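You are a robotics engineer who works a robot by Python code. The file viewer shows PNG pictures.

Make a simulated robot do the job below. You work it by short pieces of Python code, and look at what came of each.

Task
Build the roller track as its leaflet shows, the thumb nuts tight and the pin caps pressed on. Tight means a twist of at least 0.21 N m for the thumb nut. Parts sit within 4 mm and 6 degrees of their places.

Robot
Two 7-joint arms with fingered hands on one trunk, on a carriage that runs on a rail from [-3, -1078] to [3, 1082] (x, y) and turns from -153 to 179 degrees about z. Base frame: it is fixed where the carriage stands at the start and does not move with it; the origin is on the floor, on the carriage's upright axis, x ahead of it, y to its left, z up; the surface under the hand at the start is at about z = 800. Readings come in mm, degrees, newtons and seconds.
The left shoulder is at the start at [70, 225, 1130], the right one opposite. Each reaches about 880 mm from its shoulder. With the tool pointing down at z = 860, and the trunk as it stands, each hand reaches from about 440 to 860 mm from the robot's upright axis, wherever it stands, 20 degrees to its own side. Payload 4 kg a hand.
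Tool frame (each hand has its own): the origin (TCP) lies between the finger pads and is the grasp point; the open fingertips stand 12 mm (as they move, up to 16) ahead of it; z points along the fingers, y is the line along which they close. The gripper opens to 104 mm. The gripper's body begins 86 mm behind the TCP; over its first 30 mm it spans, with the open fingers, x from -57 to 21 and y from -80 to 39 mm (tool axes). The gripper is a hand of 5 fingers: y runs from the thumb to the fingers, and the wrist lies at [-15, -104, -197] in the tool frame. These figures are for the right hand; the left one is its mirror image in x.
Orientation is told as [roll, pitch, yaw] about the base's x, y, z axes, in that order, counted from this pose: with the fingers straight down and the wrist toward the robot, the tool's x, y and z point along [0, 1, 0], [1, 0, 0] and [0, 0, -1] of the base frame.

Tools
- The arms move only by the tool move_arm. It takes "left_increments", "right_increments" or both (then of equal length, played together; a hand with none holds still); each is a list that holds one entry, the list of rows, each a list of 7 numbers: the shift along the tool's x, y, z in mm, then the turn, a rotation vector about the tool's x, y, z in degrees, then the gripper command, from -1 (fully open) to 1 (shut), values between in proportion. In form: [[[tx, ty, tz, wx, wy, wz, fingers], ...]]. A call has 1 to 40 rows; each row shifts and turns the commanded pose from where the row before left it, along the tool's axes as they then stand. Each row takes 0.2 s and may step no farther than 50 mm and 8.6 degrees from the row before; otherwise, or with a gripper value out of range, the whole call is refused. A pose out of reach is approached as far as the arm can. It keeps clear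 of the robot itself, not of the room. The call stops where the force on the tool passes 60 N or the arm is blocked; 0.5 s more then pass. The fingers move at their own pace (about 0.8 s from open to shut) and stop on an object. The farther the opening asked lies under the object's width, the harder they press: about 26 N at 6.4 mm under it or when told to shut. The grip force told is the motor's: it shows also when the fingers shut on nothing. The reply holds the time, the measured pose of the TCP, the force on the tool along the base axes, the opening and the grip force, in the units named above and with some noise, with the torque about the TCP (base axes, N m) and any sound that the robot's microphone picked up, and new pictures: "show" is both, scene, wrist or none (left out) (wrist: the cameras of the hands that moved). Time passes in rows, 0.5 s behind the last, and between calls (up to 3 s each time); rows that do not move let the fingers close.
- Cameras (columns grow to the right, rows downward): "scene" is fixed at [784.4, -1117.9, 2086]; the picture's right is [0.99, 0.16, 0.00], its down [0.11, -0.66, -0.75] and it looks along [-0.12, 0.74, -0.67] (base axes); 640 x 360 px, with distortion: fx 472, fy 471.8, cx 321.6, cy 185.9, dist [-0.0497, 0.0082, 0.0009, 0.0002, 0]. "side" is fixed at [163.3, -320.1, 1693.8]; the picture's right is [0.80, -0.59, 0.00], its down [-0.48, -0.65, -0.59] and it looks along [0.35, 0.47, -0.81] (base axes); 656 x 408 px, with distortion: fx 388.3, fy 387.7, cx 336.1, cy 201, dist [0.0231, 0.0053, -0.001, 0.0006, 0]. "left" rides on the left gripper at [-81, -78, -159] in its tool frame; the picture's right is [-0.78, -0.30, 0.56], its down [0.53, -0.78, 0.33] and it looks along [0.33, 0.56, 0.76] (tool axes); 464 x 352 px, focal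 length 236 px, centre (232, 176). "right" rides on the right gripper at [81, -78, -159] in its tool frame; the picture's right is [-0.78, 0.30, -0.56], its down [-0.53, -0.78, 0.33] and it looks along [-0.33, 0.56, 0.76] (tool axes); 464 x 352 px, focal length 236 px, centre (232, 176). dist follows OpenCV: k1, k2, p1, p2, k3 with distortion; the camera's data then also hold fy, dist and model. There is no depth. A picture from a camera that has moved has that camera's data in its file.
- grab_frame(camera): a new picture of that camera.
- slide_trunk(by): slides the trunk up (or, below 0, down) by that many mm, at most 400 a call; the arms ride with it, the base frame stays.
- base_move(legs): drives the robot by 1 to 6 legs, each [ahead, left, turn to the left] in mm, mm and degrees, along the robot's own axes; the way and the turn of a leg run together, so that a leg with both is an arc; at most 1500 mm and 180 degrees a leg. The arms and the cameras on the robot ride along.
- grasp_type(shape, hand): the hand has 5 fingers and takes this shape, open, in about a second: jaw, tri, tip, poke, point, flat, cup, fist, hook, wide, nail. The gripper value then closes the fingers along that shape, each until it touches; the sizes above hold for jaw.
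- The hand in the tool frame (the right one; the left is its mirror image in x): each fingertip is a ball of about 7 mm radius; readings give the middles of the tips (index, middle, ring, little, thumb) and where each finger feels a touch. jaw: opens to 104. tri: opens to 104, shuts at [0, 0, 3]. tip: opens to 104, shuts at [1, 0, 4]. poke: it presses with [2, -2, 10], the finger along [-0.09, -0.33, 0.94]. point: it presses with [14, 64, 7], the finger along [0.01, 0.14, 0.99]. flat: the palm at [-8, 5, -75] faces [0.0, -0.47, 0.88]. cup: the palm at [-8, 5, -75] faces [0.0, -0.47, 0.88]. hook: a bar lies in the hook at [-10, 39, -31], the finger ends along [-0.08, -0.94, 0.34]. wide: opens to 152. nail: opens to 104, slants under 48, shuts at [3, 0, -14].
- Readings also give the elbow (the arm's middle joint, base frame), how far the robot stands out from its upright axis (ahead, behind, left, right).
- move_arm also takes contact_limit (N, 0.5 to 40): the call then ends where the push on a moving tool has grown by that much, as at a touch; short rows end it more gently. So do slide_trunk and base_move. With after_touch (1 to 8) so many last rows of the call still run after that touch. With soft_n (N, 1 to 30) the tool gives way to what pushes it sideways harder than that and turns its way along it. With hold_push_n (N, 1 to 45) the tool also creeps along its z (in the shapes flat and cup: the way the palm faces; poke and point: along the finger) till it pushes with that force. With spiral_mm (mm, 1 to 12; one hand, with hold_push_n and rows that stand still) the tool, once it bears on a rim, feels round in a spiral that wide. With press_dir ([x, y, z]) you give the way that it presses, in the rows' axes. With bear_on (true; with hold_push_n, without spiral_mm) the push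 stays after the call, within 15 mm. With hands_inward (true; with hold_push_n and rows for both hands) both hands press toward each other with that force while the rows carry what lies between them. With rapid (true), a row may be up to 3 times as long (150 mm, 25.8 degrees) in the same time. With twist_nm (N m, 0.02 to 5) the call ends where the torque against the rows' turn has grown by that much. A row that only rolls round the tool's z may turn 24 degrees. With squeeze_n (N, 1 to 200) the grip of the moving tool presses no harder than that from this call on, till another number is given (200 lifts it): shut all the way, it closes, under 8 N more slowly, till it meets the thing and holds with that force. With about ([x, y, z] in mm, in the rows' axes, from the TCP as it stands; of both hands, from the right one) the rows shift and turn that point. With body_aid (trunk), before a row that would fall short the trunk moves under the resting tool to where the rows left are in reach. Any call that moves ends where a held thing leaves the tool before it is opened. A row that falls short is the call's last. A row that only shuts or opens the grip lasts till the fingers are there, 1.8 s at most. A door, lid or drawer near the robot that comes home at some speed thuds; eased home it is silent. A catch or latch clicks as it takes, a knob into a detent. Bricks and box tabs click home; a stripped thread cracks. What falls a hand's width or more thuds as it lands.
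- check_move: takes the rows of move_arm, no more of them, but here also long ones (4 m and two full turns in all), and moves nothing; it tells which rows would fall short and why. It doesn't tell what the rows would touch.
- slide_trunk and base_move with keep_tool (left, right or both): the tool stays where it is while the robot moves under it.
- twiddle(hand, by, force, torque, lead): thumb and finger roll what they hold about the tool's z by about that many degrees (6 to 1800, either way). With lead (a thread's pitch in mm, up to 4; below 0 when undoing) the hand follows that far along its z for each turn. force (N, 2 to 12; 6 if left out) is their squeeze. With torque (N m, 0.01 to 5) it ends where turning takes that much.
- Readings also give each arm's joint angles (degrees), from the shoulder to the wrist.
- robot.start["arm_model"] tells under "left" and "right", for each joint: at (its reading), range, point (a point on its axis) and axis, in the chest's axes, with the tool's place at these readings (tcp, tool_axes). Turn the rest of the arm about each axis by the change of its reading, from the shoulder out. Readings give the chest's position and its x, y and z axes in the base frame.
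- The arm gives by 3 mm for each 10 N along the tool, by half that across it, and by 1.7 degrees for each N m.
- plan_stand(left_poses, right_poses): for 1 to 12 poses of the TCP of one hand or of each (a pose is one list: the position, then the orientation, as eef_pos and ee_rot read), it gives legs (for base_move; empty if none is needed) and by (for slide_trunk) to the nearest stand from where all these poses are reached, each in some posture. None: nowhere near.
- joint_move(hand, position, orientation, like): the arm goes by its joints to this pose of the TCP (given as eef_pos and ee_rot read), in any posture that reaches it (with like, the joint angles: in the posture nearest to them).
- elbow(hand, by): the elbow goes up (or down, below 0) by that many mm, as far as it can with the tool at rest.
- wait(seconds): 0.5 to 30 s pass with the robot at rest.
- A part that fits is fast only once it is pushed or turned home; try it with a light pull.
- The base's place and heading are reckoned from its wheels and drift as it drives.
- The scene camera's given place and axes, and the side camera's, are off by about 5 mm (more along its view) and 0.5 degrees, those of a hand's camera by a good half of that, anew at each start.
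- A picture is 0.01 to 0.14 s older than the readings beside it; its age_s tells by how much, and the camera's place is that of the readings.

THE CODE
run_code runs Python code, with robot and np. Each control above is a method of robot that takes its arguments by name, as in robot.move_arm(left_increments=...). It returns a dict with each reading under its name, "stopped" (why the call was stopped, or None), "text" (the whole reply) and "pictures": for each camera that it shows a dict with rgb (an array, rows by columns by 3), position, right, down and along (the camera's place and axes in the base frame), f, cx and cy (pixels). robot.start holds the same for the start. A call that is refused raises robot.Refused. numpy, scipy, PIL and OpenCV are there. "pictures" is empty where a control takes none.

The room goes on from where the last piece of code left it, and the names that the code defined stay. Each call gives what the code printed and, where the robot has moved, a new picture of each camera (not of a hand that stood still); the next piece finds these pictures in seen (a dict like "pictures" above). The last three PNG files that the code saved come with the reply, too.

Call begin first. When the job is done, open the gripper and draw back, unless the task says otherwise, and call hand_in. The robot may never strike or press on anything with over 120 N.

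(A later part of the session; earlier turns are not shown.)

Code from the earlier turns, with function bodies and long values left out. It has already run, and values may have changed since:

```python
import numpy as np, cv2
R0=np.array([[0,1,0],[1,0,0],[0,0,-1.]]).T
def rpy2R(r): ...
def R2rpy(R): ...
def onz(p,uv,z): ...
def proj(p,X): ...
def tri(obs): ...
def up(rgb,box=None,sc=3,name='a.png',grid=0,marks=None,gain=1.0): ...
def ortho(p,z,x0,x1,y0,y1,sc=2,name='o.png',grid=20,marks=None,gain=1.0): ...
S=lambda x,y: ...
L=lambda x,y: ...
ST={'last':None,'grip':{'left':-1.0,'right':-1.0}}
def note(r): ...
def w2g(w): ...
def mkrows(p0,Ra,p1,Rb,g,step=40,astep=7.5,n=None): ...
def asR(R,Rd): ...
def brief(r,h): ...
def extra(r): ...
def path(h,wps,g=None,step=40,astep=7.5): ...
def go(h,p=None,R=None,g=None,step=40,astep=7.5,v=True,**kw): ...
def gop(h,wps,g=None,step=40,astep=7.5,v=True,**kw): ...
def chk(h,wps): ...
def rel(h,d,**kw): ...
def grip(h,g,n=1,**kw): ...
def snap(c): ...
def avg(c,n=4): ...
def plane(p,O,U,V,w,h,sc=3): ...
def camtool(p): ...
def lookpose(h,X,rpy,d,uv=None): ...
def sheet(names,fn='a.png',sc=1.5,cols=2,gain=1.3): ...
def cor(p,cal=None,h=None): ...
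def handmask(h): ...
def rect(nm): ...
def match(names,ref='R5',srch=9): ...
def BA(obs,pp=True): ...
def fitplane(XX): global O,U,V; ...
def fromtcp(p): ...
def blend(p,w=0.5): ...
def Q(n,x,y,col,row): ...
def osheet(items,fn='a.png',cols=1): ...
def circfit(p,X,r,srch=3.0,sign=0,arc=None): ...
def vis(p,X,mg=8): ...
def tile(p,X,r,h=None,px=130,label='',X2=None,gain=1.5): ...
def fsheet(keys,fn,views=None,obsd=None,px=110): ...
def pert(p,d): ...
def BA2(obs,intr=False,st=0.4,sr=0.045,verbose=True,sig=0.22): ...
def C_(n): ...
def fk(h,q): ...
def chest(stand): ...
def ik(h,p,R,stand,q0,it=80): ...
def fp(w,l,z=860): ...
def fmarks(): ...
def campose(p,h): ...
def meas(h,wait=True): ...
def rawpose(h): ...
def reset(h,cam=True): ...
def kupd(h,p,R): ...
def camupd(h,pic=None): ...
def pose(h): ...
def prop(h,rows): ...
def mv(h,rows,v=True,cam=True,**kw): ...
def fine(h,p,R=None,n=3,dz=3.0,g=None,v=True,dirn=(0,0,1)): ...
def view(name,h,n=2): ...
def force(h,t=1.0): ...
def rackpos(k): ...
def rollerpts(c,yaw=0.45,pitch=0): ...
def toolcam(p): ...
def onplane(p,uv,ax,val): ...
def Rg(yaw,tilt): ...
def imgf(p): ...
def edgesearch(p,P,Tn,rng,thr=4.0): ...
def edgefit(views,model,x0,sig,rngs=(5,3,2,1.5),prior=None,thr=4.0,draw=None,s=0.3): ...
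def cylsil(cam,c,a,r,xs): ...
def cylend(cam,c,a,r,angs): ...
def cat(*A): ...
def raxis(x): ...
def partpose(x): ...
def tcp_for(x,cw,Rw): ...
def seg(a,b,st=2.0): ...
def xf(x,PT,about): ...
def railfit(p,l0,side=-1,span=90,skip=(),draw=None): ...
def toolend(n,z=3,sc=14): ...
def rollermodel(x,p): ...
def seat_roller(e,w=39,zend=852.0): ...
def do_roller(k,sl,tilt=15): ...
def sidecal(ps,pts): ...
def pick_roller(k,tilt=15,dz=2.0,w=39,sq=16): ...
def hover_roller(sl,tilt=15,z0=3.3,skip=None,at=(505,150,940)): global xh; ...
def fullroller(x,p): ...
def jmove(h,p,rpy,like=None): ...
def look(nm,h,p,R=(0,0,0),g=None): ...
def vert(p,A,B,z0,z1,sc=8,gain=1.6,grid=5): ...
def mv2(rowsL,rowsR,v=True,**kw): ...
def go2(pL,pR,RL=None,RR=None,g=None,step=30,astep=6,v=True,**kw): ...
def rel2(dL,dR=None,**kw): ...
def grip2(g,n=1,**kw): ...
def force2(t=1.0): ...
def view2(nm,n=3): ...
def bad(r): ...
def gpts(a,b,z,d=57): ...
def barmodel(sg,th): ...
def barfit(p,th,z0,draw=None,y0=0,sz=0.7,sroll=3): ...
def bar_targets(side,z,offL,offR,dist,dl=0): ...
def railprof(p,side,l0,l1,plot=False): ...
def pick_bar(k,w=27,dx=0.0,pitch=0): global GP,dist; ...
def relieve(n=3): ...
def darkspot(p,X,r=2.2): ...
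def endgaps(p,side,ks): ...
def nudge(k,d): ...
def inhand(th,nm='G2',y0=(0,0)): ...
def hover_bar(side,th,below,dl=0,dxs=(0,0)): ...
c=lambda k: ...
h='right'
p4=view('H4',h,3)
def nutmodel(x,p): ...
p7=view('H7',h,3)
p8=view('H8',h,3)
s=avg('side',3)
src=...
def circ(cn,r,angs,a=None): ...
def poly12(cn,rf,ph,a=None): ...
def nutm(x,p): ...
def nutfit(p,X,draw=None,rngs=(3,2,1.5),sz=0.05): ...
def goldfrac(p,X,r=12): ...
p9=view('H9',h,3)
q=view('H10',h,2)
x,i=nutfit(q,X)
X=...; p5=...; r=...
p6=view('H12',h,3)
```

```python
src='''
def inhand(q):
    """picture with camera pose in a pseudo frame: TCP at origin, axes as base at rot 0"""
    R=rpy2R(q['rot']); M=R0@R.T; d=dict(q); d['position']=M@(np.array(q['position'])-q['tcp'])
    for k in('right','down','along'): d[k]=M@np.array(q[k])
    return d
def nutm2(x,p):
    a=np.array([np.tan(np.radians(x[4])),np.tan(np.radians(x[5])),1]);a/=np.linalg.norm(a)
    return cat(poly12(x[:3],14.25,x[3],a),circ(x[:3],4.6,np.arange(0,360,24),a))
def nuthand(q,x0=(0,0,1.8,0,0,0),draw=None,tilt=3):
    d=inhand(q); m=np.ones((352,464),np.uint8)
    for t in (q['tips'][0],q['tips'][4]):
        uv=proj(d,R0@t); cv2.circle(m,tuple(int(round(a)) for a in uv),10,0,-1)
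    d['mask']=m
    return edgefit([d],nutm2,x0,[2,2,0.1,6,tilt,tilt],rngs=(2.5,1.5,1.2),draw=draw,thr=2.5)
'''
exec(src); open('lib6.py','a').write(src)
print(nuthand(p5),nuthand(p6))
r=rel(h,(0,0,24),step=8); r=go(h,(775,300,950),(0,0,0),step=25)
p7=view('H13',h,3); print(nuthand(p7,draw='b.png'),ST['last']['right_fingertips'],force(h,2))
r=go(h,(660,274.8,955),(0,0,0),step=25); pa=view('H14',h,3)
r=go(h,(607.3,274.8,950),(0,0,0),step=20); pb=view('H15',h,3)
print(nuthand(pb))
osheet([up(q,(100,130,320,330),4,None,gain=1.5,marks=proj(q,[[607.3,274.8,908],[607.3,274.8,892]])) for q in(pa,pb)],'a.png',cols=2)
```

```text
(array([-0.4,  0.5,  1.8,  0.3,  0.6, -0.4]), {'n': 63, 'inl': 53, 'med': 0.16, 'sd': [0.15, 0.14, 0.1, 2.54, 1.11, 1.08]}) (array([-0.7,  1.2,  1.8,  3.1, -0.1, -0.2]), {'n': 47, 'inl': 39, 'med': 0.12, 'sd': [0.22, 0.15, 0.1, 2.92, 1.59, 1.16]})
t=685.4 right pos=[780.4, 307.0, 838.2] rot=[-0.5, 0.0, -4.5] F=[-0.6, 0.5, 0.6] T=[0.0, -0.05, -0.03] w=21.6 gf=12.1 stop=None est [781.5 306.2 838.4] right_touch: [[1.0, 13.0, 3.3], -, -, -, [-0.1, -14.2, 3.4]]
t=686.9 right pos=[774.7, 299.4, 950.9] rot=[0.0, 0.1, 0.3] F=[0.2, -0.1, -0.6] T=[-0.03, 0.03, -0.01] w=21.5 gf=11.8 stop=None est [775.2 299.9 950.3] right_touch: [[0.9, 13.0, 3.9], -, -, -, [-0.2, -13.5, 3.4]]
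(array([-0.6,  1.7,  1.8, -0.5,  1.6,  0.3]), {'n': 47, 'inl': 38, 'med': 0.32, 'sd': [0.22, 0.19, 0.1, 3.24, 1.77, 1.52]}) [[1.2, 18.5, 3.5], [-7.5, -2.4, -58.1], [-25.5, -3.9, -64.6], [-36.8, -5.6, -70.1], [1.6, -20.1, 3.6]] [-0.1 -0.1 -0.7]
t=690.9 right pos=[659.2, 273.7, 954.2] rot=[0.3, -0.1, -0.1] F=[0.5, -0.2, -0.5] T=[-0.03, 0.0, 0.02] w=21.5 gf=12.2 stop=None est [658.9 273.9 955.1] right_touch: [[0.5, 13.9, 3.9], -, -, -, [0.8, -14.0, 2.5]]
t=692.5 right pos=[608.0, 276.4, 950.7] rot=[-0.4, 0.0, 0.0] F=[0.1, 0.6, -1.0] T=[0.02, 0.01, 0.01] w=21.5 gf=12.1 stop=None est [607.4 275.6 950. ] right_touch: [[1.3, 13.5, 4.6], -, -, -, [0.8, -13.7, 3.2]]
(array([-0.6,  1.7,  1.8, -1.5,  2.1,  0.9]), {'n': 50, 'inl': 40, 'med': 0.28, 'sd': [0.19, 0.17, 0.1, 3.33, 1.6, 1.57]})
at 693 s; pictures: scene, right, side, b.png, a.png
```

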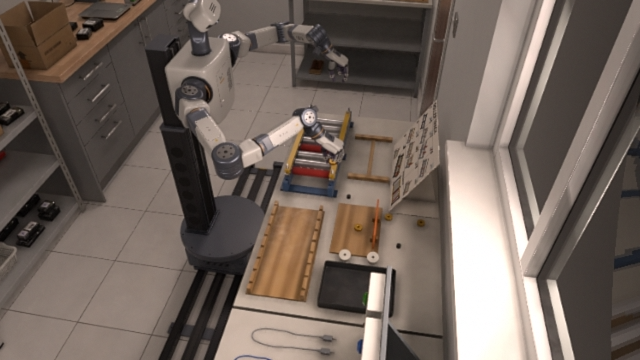

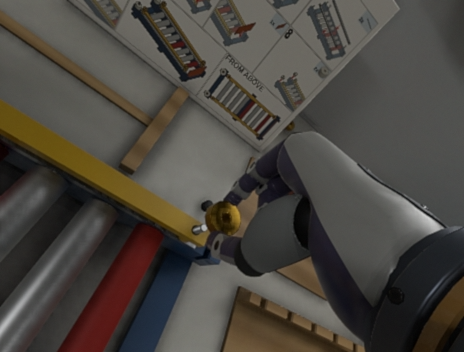

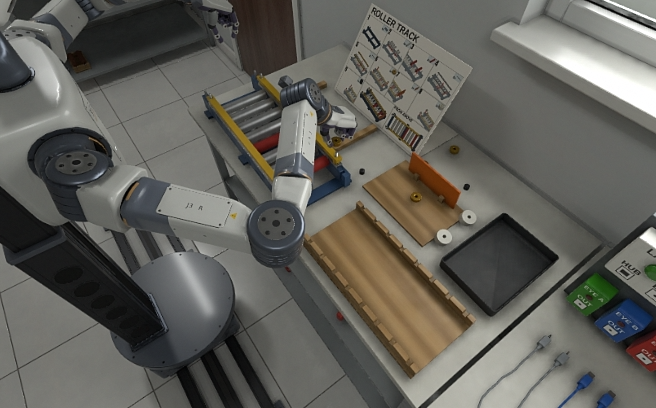

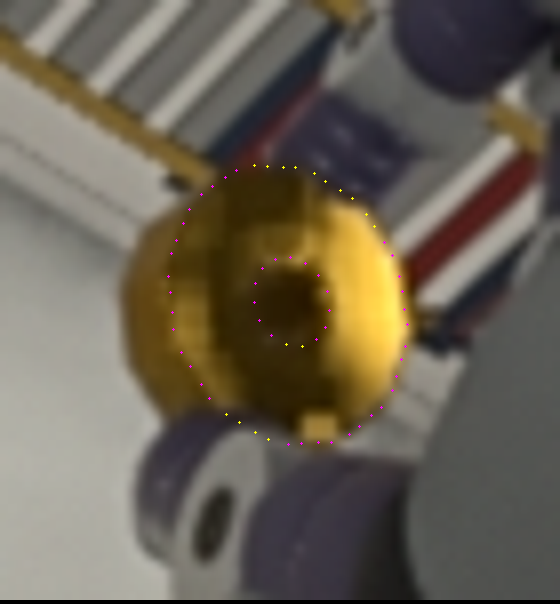

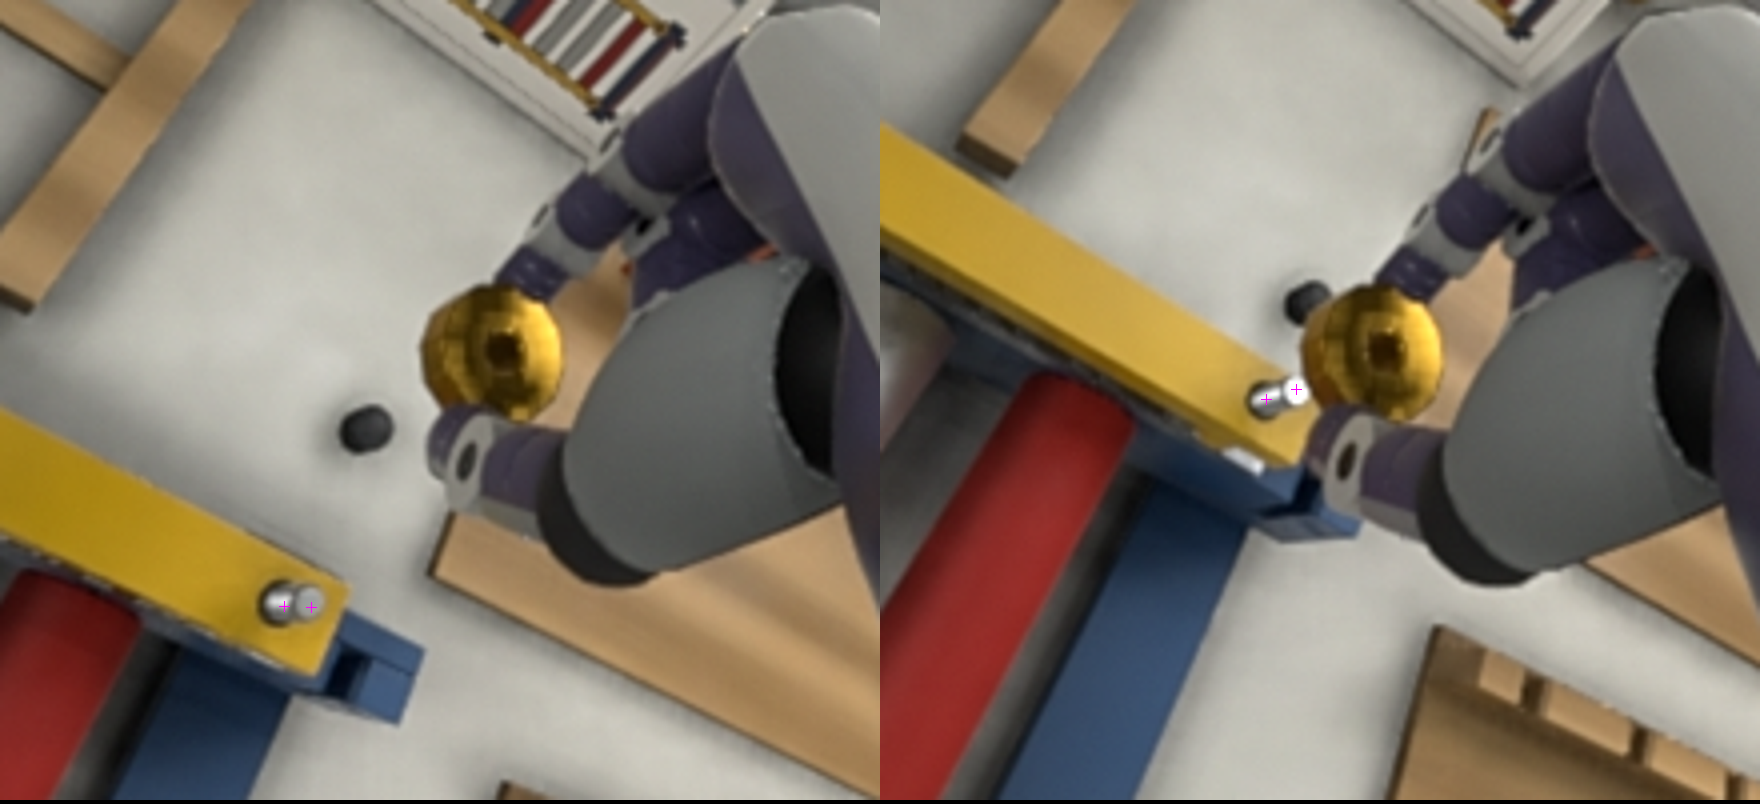

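```python
src='''
def studm(x,p): return circ(x[:3],3.4,np.arange(0,360,15))
def studfit(q,X,draw=None): return edgefit([q],studm,X,[2,2,0.05],rngs=(2,1.2,1.0),draw=draw)
'''
exec(src); open('lib6.py','a').write(src)
S=np.array([607.3,274.8,908.])
print(studfit(pa,S),studfit(pb,S))
off=np.array([-0.6,1.7,0])
r=go(h,(*(S-off)[:2],954),(0,0,0),v=False); q=view('H16',h,3); x1,i=studfit(q,S,'b.png'); print(x1,i,pose(h)[0],nuthand(q)[0])
r=go(h,(*(S-off)[:2],951),(0,0,0),v=False); q=view('H17',h,3); x2,i=studfit(q,S); print(x2,i,pose(h)[0],nuthand(q)[0])
```

```text
(array([607.5, 275.3, 908. ]), {'n': 24, 'inl': 20, 'med': 0.2, 'sd': [0.17, 0.23, 0.05]}) (array([607.4, 274.6, 908. ]), {'n': 24, 'inl': 22, 'med': 0.38, 'sd': [0.28, 0.3, 0.05]})
[607.7 274.4 908. ] {'n': 24, 'inl': 18, 'med': 0.44, 'sd': [0.29, 0.29, 0.05]} [608.1 273.4 953.8] [-0.6  1.7  1.8 -1.4  2.1  1. ]
[607.6 274.  908. ] {'n': 24, 'inl': 19, 'med': 0.28, 'sd': [0.24, 0.29, 0.05]} [608.4 273.3 951.2] [-0.5  1.7  1.8 -1.6  2.3  1.2]
at 695 s; pictures: scene, side, b.png
```

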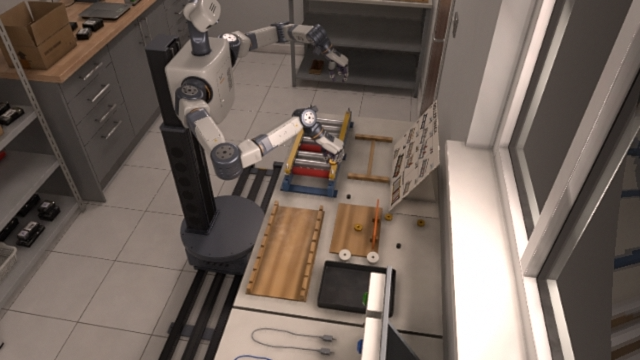

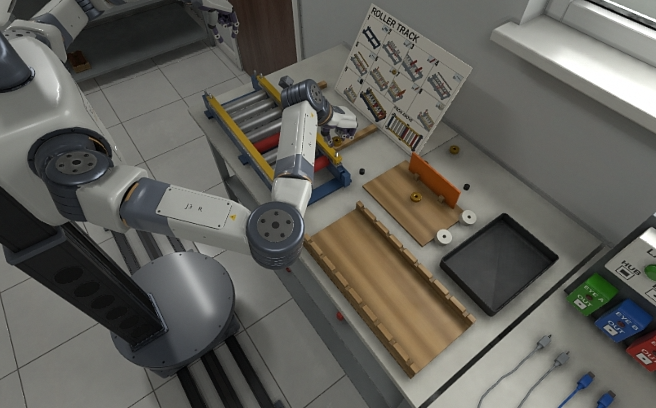

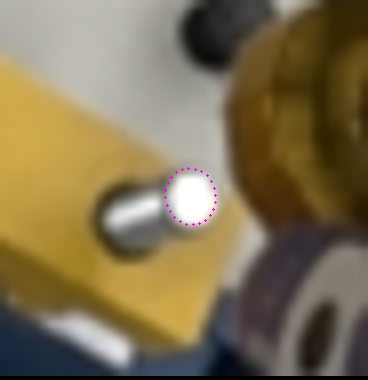

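```python
T=np.array([607.6,274.5,0])-off
fine(h,(T[0],T[1],926),(0,0,0),n=3,dz=5)
r=go(h,(T[0],T[1],905),(0,0,0),step=1.0,contact_limit=3)
print(r['text'][:200]); print(force(h),ST['last']['right_ft_torque'],ST['last']['right_fingertips'])
q=view('H18',h,3); print(pose(h)[0],nuthand(q))
up(q,(160,150,300,290),6,'a.png',gain=1.6)
```

```text
fine right est [608.6 272.6 925.9] [0.14, -0.07, -0.0] F [0.4, 0.0, -0.7] w 21.5
t=701.9 right pos=[608.3, 273.7, 911.5] rot=[-0.4, 0.3, 0.0] F=[-0.1, 2.1, 1.2] T=[-0.01, 0.02, -0.07] w=22.1 gf=11.5 stop=stopped in row 19 (right hand): the force on the tool changed by as much as was asked; the commanded pose now lies on the row's line, as far along as the tool got est [608.  273.6 910.9] right_touch: [[0.6, 12.3, 3.7], -, -, -, [0.7, -15.7, 3.0]] | stopped in row 19 (right hand): the force on the tool changed by as much as was asked; the commanded pose now lies on the row's line, as far along as the tool got
time_s: 701.9
left_eef_pos: [561.5, 780.4, 1018.5]
left_ee_rot: [0.0, -0.1, -0.2]
left_force: [0.1, 0.3, -0.3]
left_ft_torque: [0.02, -0.02, -0.01]
left_width: 27.5
left_grasp_force: 0.0
left_shape: t
[-0.1  2.9  0.5] [0.01, 0.02, -0.01] [[0.2, 16.9, 4.0], [-7.5, -2.4, -58.1], [-25.5, -3.9, -64.6], [-36.8, -5.6, -70.1], [1.6, -20.1, 3.6]]
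[608.  273.6 910.9] (array([-0.6,  1.9,  1.8,  0.1,  0.7,  0.4]), {'n': 48, 'inl': 35, 'med': 0.23, 'sd': [0.18, 0.18, 0.1, 3.54, 1.75, 1.57]})
at 703 s; pictures: scene, right, side, a.png
```

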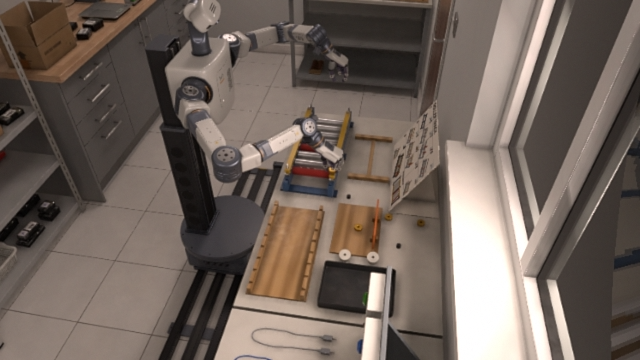

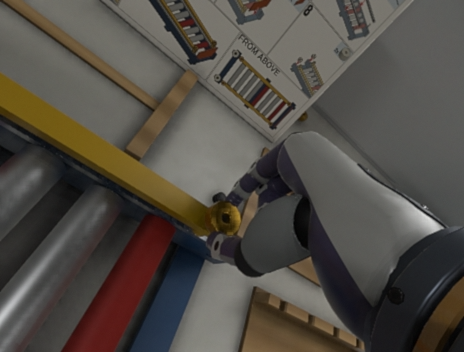

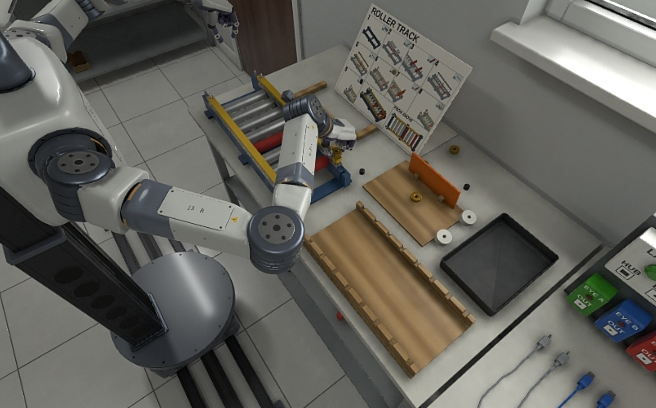

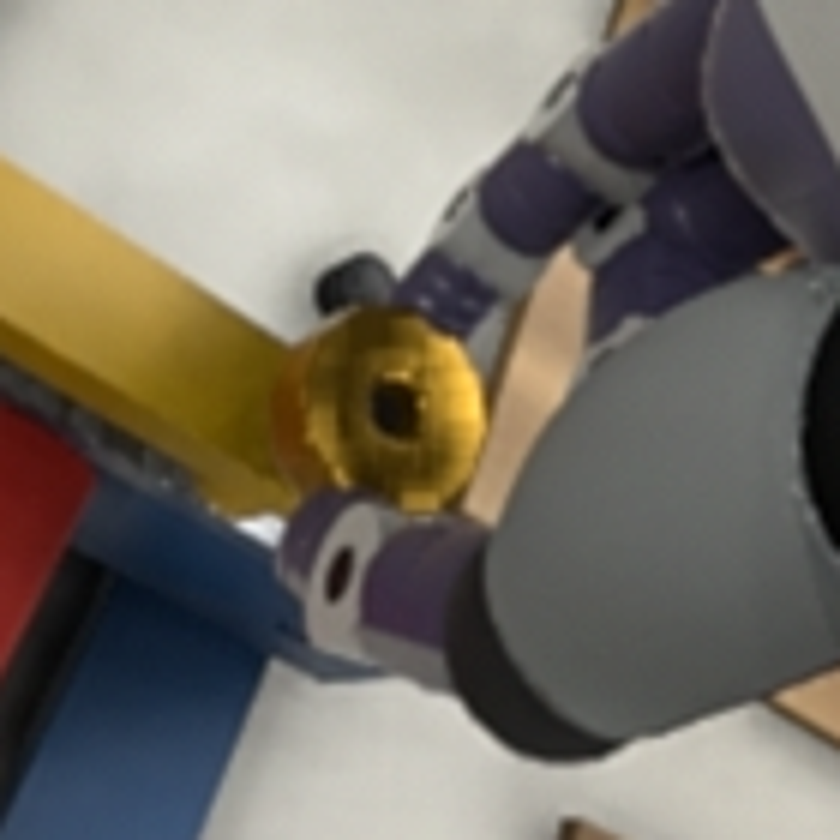

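```python
r=rel(h,(0,0.7,0)); print(force(h))
r=mv(h,[[0,0,0,0,0,0,1]]*8,hold_push_n=3); print(force(h), pose(h)[0], ST['last']['right_fingertips'])
q=view('H19',h,3); print(pose(h)[0],nuthand(q))
up(q,(160,150,300,290),6,'a.png',gain=1.6)
```

```text
t=703.7 right pos=[608.3, 273.8, 911.5] rot=[-0.4, 0.3, 0.0] F=[0.1, 1.9, -0.1] T=[0.02, -0.04, 0.0] w=22.1 gf=12.2 stop=None est [608.  274.3 910.9] right_touch: [[1.1, 12.6, 4.8], -, -, -, [0.6, -15.6, 3.0]]
[0.2 1.8 0.3]
t=706.5 right pos=[609.6, 273.4, 910.9] rot=[-0.4, 0.2, 0.0] F=[-0.9, 3.7, 2.7] T=[0.0, -0.02, -0.04] w=22.1 gf=12.0 stop=None est [608.8 273.5 910.1] left_mean force: [0.09, 0.03, -0.04] | right_mean force: [0.0, 1.32, 2.06] | right_touch: [[-0.6, 13.3, 4.1], -, -, -, [-0.6, -15.4, 2.8]]
[0.2 2.3 2.4] [608.8 273.5 910.1] [[0.2, 16.9, 4.0], [-7.5, -2.4, -58.1], [-25.5, -3.9, -64.6], [-36.8, -5.6, -70.1], [0.4, -20.0, 2.7]]
[608.8 273.5 910.1] (array([-0.5,  1. ,  1.8,  1.6, -0.2,  0. ]), {'n': 48, 'inl': 34, 'med': 0.34, 'sd': [0.21, 0.21, 0.1, 3.69, 1.79, 1.76]})
at 708 s; pictures: scene, side, a.png
```

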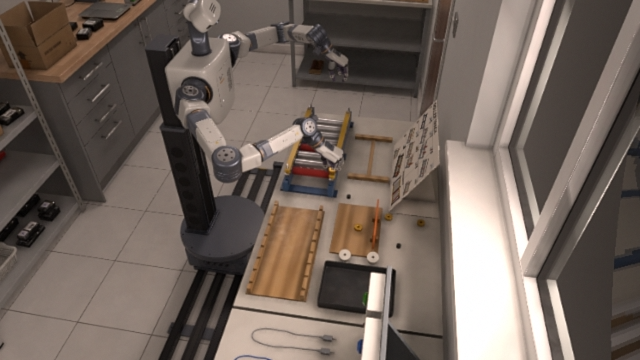

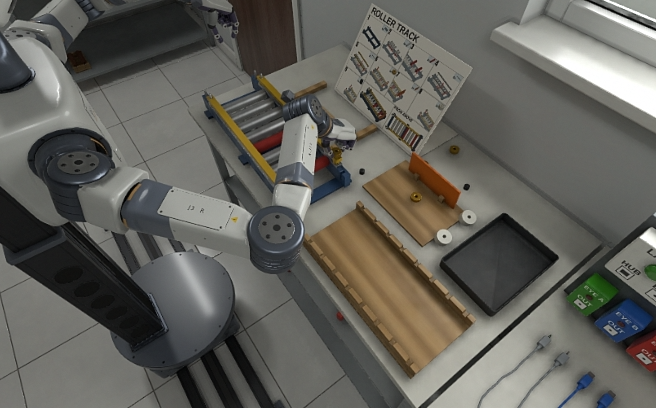

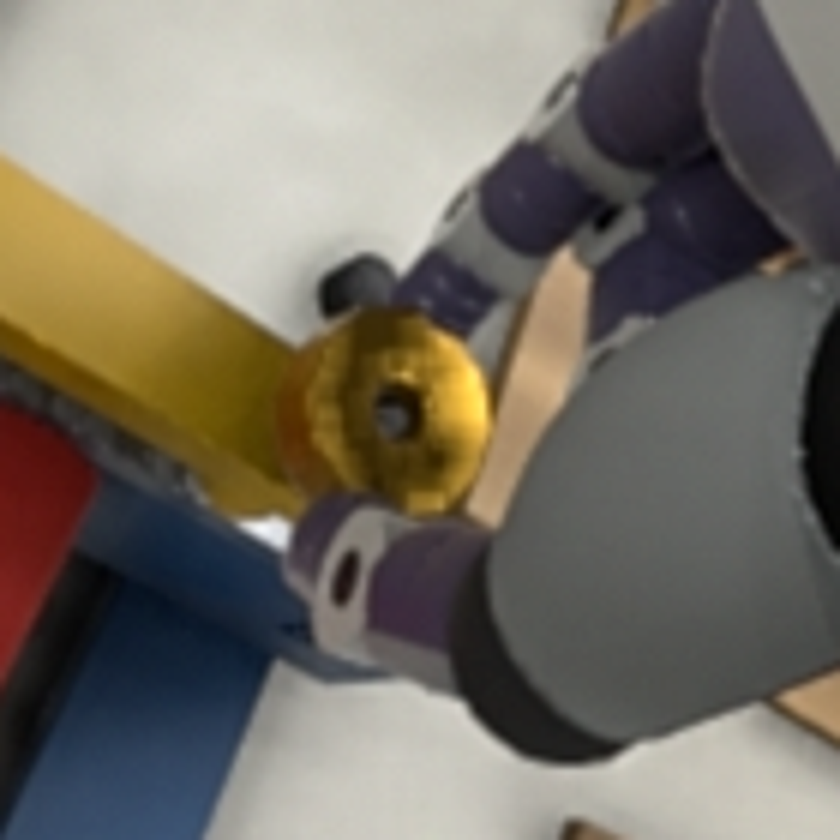

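```python
print([l for l in ST['last']['text'].split('\n') if 'allow' in l])
r=rel(h,(0,0.8,0)); print(force(h))
z0=pose(h)[0][2]
r=mv(h,[[0,0,0,0,0,10,1]]*12,hold_push_n=3,twist_nm=0.15,about=[1.0,-0.5,0]); print(force(h),ST['last']['right_ft_torque'], pose(h)[0], ST['last']['right_fingertips'])
q=view('H20',h,3); print(pose(h)[0],nuthand(q))
up(q,(160,150,300,290),6,'a.png',gain=1.6)
print([l for l in ST['last']['text'].split('\n') if 'allow' in l],ST['last']['right_joint angles'])
```

```text
[]
t=708.3 right pos=[609.6, 273.5, 910.8] rot=[-0.4, 0.2, 0.0] F=[0.7, 1.9, 3.3] T=[-0.01, 0.06, -0.01] w=22.1 gf=12.3 stop=None est [608.8 274.3 910.1] right_touch: [[-0.2, 12.6, 3.9], -, -, -, [-1.4, -14.8, 3.3]]
[0.3 1.  3.5]
t=712.1 right pos=[606.3, 275.6, 911.7] rot=[0.2, -0.2, -119.9] F=[-1.0, 0.0, 2.7] T=[-0.02, 0.0, 0.05] w=21.7 gf=12.0 stop=None est [606.3 275.7 910.4] right_touch: [[-0.6, 12.9, 3.7], -, -, -, [-0.5, -14.7, 3.3]]
[-0.4  0.5  2.1] [-0.01, -0.01, 0.01] [606.3 275.7 910.4] [[-0.4, 17.3, 3.3], [-7.5, -2.4, -58.1], [-25.5, -3.9, -64.6], [-36.8, -5.6, -70.1], [-0.3, -20.4, 2.6]]
[606.3 275.7 910.4] (array([-0. ,  0.5,  1.8,  1.3,  1.5, -2. ]), {'n': 50, 'inl': 39, 'med': 0.21, 'sd': [0.19, 0.15, 0.1, 3.22, 1.71, 1.19]})
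[] [90.6, 19.1, -101.4, 61.6, 83.4, -115.6, 159.5]
at 714 s; pictures: scene, right, side, a.png
```

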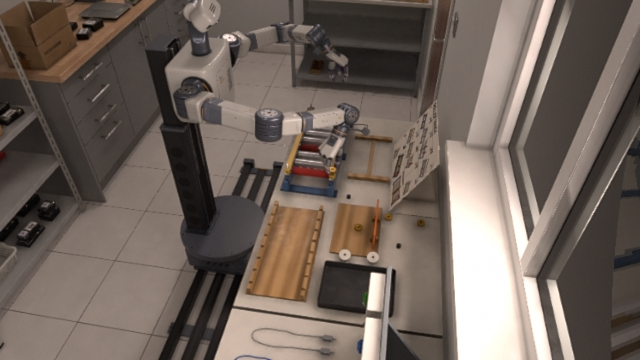

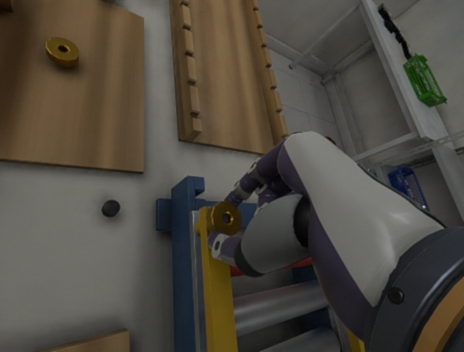

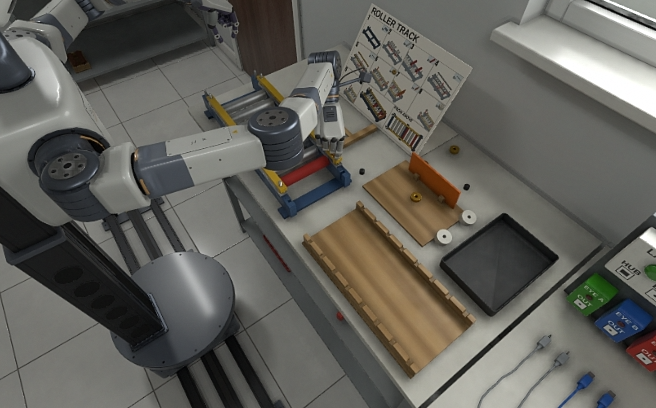

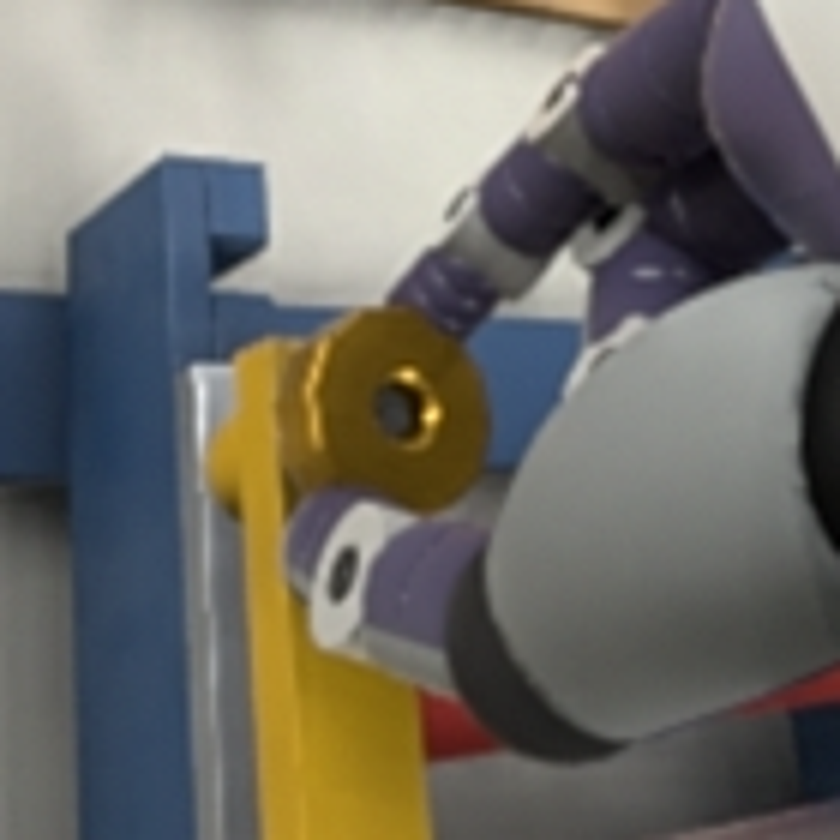

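```python
src='''
def yawto(h,p,yaw,g=None,astep=8,v=False):
    """turn about vertical to yaw (unwrapped, relative to YW[h])"""
    p0,Ra=pose(h); y0=YW[h]; y0=y0+((R2rpy(Ra)[2]-y0+180)%360-180)
    n=int(max(1,np.ceil(abs(yaw-y0)/60))); p=np.array(p,float)
    wps=[(p0+(p-p0)*(i+1)/n,(0,0,y0+(yaw-y0)*(i+1)/n)) for i in range(n)]
    r=gop(h,wps,g=g,astep=astep,v=v); YW[h]=yaw
    if bad(r): print('!!',r['stopped'],extra(r))
    return r
def tz(h,n=8):
    T=[];F=[]
    for i in range(n):
        r=note(robot.wait(seconds=0.5)); T.append(r[h+'_ft_torque']);F.append(r[h+'_mean force'])
    return np.round(np.mean(T,0),3).tolist(),np.round(np.mean(F,0),1).tolist()
def curyaw(h):
    y0=YW[h]; YW[h]=y0+((R2rpy(pose(h)[1])[2]-y0+180)%360-180); return YW[h]
'''
exec(src); open('lib6.py','a').write(src)
YW={'right':-120,'left':0}
S=np.array([607.3,275.0,908])
r=grip(h,w2g(42),2); q=view('H21',h,3); print(nutfit(q,[607.3,275,911.8]))
r=yawto(h,(607.3,275,909),0); q0=view('H22',h,3); print(nutfit(q0,[607.3,275,911.8]))
print([l for l in r['text'].split('\n') if 'allow' in l],ST['last']['right_joint angles'])
r=yawto(h,(607.3,275,909),90); q1=view('H23',h,3); print(nutfit(q1,[607.3,275,911.8]))
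print([l for l in r['text'].split('\n') if 'allow' in l],ST['last']['right_joint angles'])
print(nutfit([q,q0,q1],[607.3,275,911.8],'b.png',sz=3))
```

```text
t=715.4 right pos=[605.6, 275.6, 909.8] rot=[0.2, -0.2, -119.9] F=[-0.2, -1.0, 0.4] T=[0.04, -0.01, -0.01] w=41.8 gf=0.1 stop=None est [606.1 275.5 909.7] left_mean force: [0.09, -0.14, 0.09] | right_mean force: [-0.3, -0.07, 0.69]
(array([606.7, 275.7, 911.8,   2.2,  14.6]), {'n': 61, 'inl': 48, 'med': 0.18, 'sd': [0.16, 0.15, 0.05, 3.06, 0.1]})
(array([606.8, 275.1, 911.8,   3.9,  14.3]), {'n': 62, 'inl': 37, 'med': 0.41, 'sd': [0.19, 0.18, 0.05, 3.51, 0.13]})
["right joints allow a turn about the tool's z of: [140.0, -190.0]"] [104.1, 48.0, -118.0, 104.0, 58.2, -52.6, 70.6]
(array([608. , 274.7, 911.8,   4.6,  14.6]), {'n': 61, 'inl': 49, 'med': 0.19, 'sd': [0.14, 0.17, 0.05, 3.05, 0.1]})
["right joints allow a turn about the tool's z of: [230.0, -100.0]"] [87.5, 43.5, -95.9, 68.9, 127.2, -68.7, -74.2]
(array([607.2, 275.7, 912.4,   3.9,  14.5]), {'n': 181, 'inl': 113, 'med': 0.39, 'sd': [0.11, 0.1, 0.15, 2.24, 0.08]})
at 723 s; pictures: scene, right, side, b.png
```

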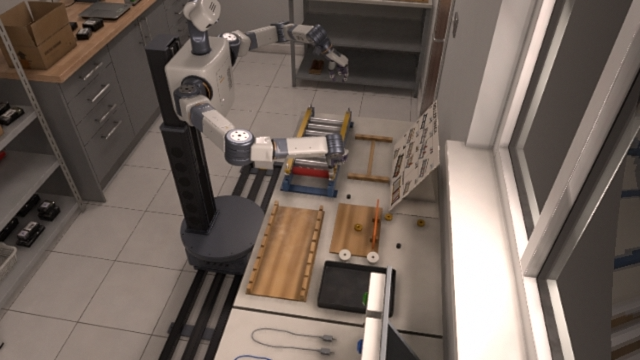

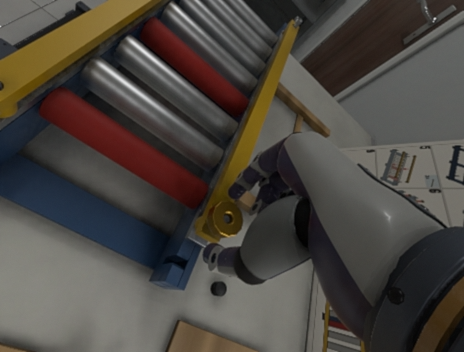

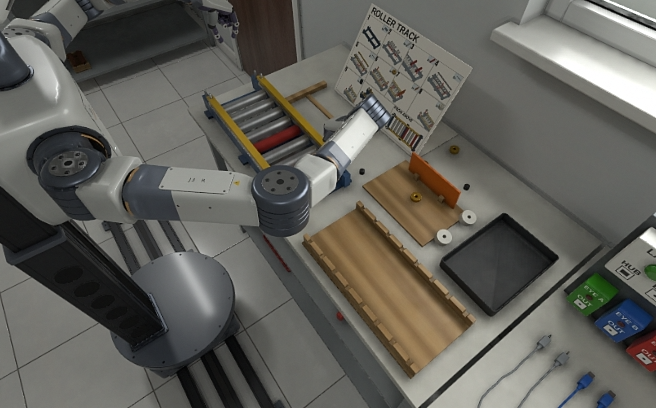

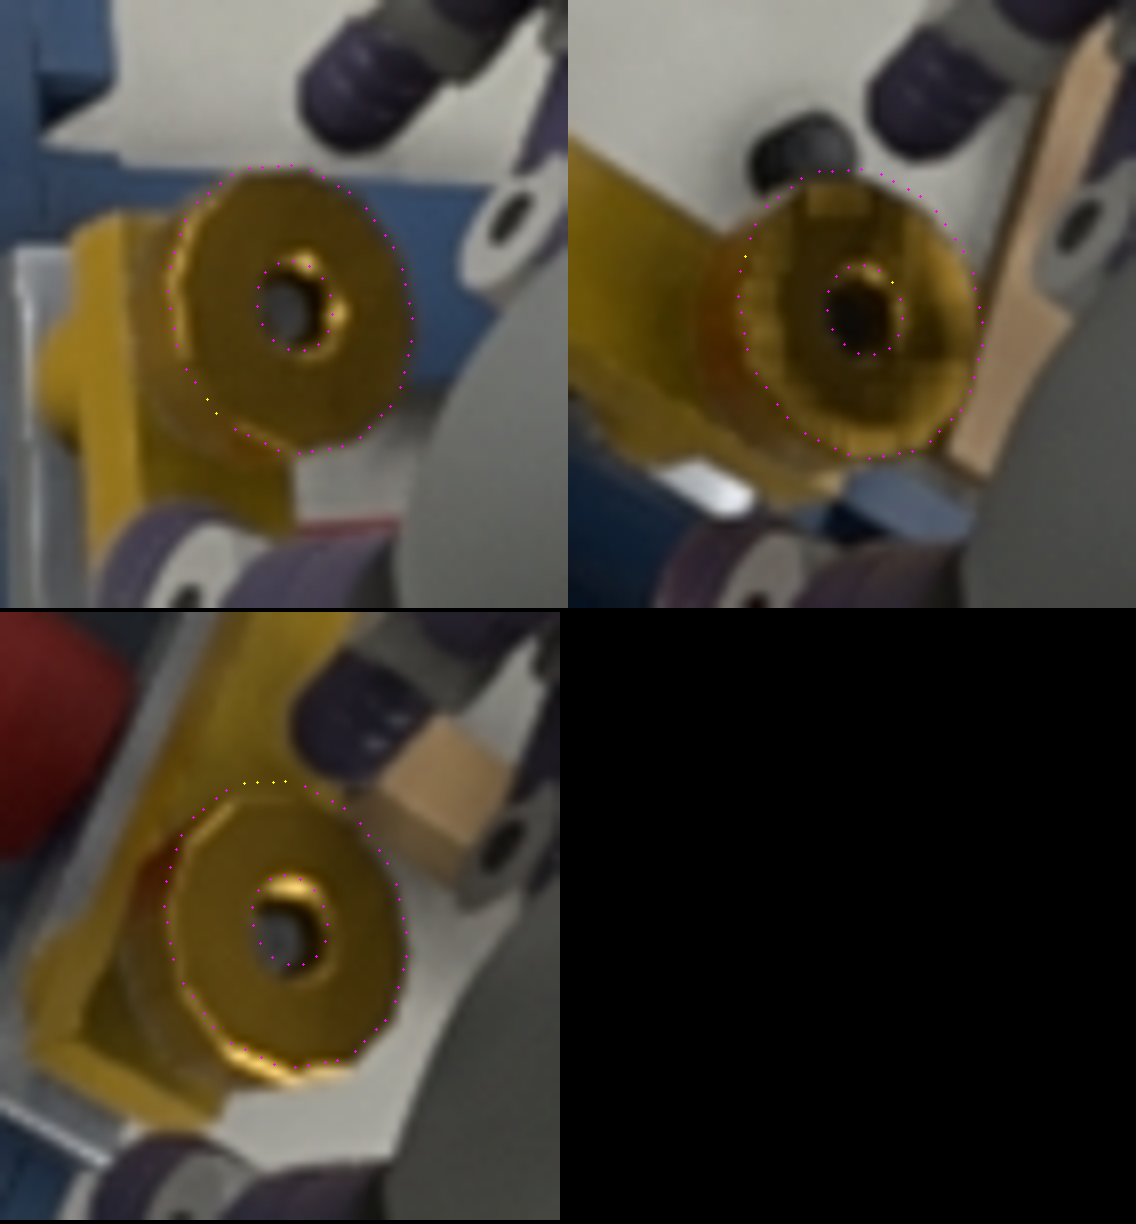

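```python
r=yawto(h,(607.7,275,909),93)
r=grip(h,w2g(33),1,v=False); r=grip(h,1,1,squeeze_n=12); print(tz(h,3),r['right_fingertips'])
r=mv(h,[[0,0,0,0,0,10,1]]*21,hold_push_n=2,twist_nm=0.12); print(curyaw(h),tz(h,4), pose(h)[0], ST['last']['right_fingertips'])
q=view('H24',h,3); print(pose(h)[0],nuthand(q,(0,0,2,0,0,0)))
up(q,(160,150,300,290),6,'a.png',gain=1.6)
```

```text
t=726.1 right pos=[607.9, 275.7, 909.5] rot=[0.1, 0.3, 93.1] F=[-0.9, 0.2, 0.0] T=[0.01, 0.03, 0.0] w=25.1 gf=12.6 stop=None est [607.9 275.3 909. ] left_mean force: [0.08, 0.38, -0.04] | right_mean force: [0.0, 0.05, 0.1] | right_touch: [[0.4, 13.8, 3.8], -, -, -, [1.4, -13.9, 2.4]]
([0.007, -0.013, 0.017], [-0.1, -0.0, 0.2]) [[0.3, 18.7, 4.3], [-7.9, -2.9, -49.4], [-25.1, -6.7, -58.1], [-36.9, -7.6, -64.5], [-0.5, -18.4, 2.4]]
t=732.3 right pos=[607.6, 276.9, 907.5] rot=[0.1, -0.1, -117.1] F=[-1.8, -1.0, 3.4] T=[0.0, -0.01, 0.04] w=23.8 gf=11.8 stop=None est [607.2 276.1 907. ] right_touch: [[-0.6, 14.1, 3.8], -, -, -, [1.3, -13.4, 2.9]]
242.9924989529983 ([-0.005, 0.02, 0.048], [-2.1, 0.1, 2.3]) [607.2 276.1 907. ] [[0.8, 17.8, 4.8], [-8.1, -2.0, -59.4], [-25.2, -3.7, -66.1], [-36.6, -4.6, -69.9], [0.8, -19.6, 2.8]]
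[607.2 276.1 907. ] (array([ 1.1, -1.2,  2. , -1.4, -0.4, -1.4]), {'n': 48, 'inl': 40, 'med': 0.16, 'sd': [0.19, 0.15, 0.1, 3.07, 1.6, 1.15]})
at 735 s; pictures: scene, right, side, a.png
```

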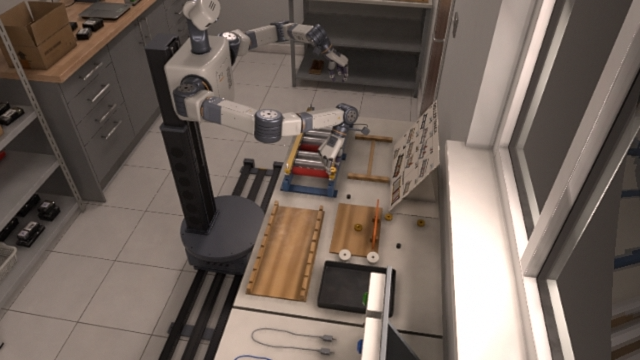

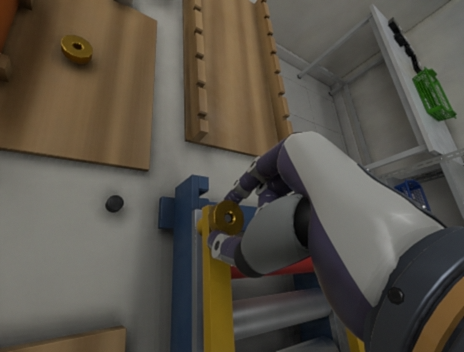

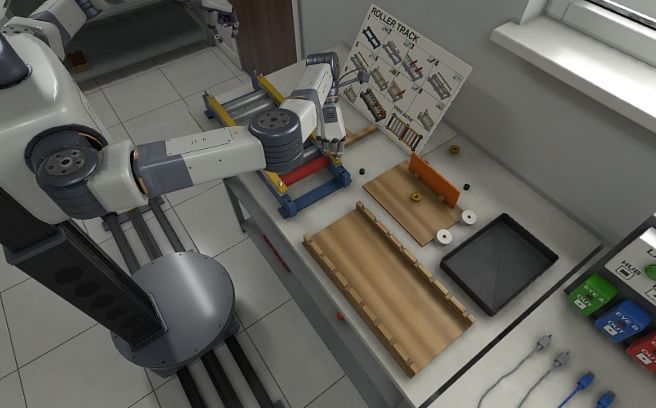

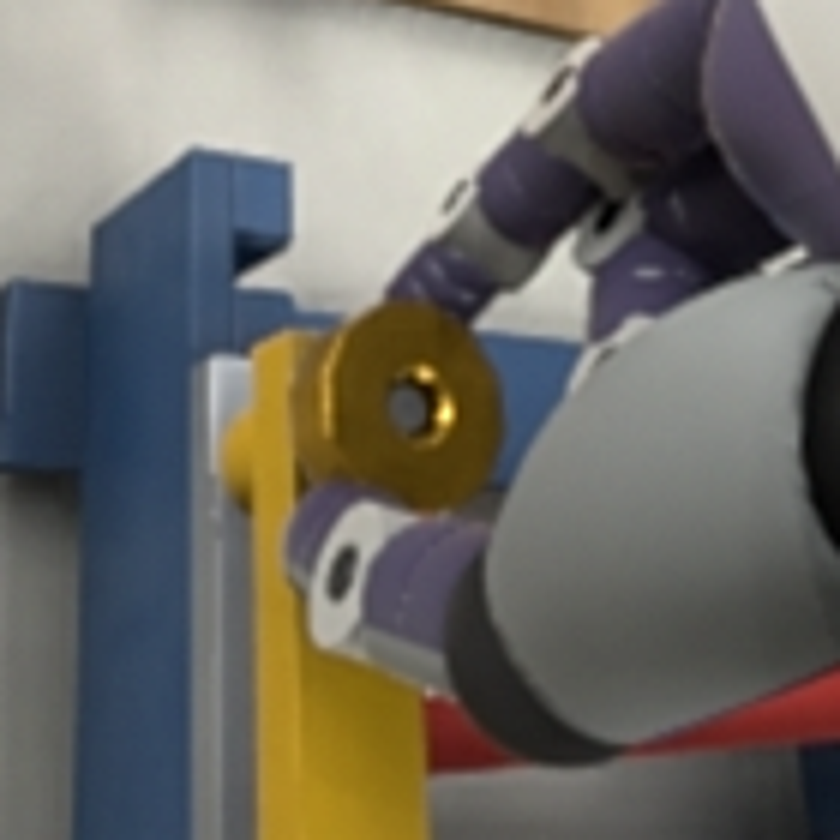

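```python
src='''
def curyaw(h): YW[h]=R2rpy(pose(h)[1])[2]; return YW[h]
def yawto(h,p,yaw,g=None,astep=8,v=False):
    p0,Ra=pose(h); y0=curyaw(h)
    n=int(max(1,np.ceil(abs(yaw-y0)/60))); p=np.array(p,float)
    wps=[(p0+(p-p0)*(i+1)/n,(0,0,y0+(yaw-y0)*(i+1)/n)) for i in range(n)]
    r=gop(h,wps,g=g,astep=astep,v=v)
    if bad(r): print('!!',r['stopped'],extra(r))
    return r
def regrip(h,S,ztop,yaw0,sq=12,dz=-2.0):
    y=curyaw(h); grip(h,w2g(42),2,v=False)
    yaw=yaw0+((y-yaw0+15)%30-15)
    r=yawto(h,(S[0],S[1],ztop+dz),yaw)
    if bad(r): return None
    q=view('tmp',h,2); x,i=nutfit(q,[S[0],S[1],ztop]); 
    if np.linalg.norm(x[:2]-S[:2])>3: print('nut off?',x,i); return None
    c=0.5*(x[:2]+S[:2]); dy=(x[3]-yaw+15)%30-15
    r=yawto(h,(c[0],c[1],ztop+dz),yaw+np.clip(dy,-6,6))
    grip(h,w2g(33),1,v=False); r=grip(h,1,1,squeeze_n=sq,v=False)
    print('regrip nut',x,'yaw',round(curyaw(h),1),'w',r[h+'_width'],'F',r[h+'_force'],r.get(h+'_touch'))
    return r
'''
exec(src); open('lib6.py','a').write(src)
S=np.array([607.3,275.2,908])
zt=910.8
for k in range(2):
    r=regrip(h,S,zt,90)
    if r is None: break
    y0=curyaw(h)
    r=mv(h,[[0,0,0,0,0,10,1]]*21,hold_push_n=2,twist_nm=0.12); print('turned',y0-curyaw(h),tz(h,4))
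    zt-=1.0
    if r['stopped']: break
q=view('H25',h,3); print(pose(h)[0],nuthand(q,(0,0,2,0,0,0)))
up(q,(160,150,300,290),6,'a.png',gain=1.6)
```

```text
regrip nut [607.4 274.8 910.8   3.4  14.6] yaw 93.4 w 24.6 F [1.8, 0.7, 0.9] [[1.5, 15.0, 4.2], None, None, None, [0.7, -15.5, 3.2]]
t=750.9 right pos=[608.2, 275.7, 906.8] rot=[0.5, -0.1, -116.8] F=[-0.5, 0.1, 3.1] T=[-0.04, 0.02, 0.06] w=24.4 gf=12.2 stop=None est [607.2 275.5 907.2] right_touch: [[0.8, 14.8, 4.2], -, -, -, [-0.1, -13.9, 3.2]]
turned 210.1593672321451 ([-0.038, 0.035, 0.02], [-1.3, 0.6, 2.9])
regrip nut [607.8 275.4 909.8  -9.3  14.7] yaw 86.9 w 27.1 F [0.9, 1.3, -1.7] [[-0.4, 14.6, 3.6], None, None, None, [1.3, -14.5, 1.4]]
t=768.7 right pos=[607.2, 275.8, 905.0] rot=[-0.3, 0.0, -123.2] F=[-0.5, 0.1, 0.2] T=[-0.01, 0.0, 0.03] w=24.9 gf=5.8 stop=None est [607.5 274.9 905.4] right_touch: [[-1.2, 14.1, 3.4], -, -, -, [1.1, -15.3, 2.4]]
turned 210.03990189630792 ([-0.018, 0.022, 0.015], [-1.1, -0.6, 0.9])
[607.5 274.9 905.4] (array([ 0.8, -1.3,  2. , -1.8,  0.7, -1.3]), {'n': 52, 'inl': 43, 'med': 0.21, 'sd': [0.18, 0.16, 0.1, 3.07, 1.5, 1.27]})
at 771 s; pictures: scene, right, side, a.png
```

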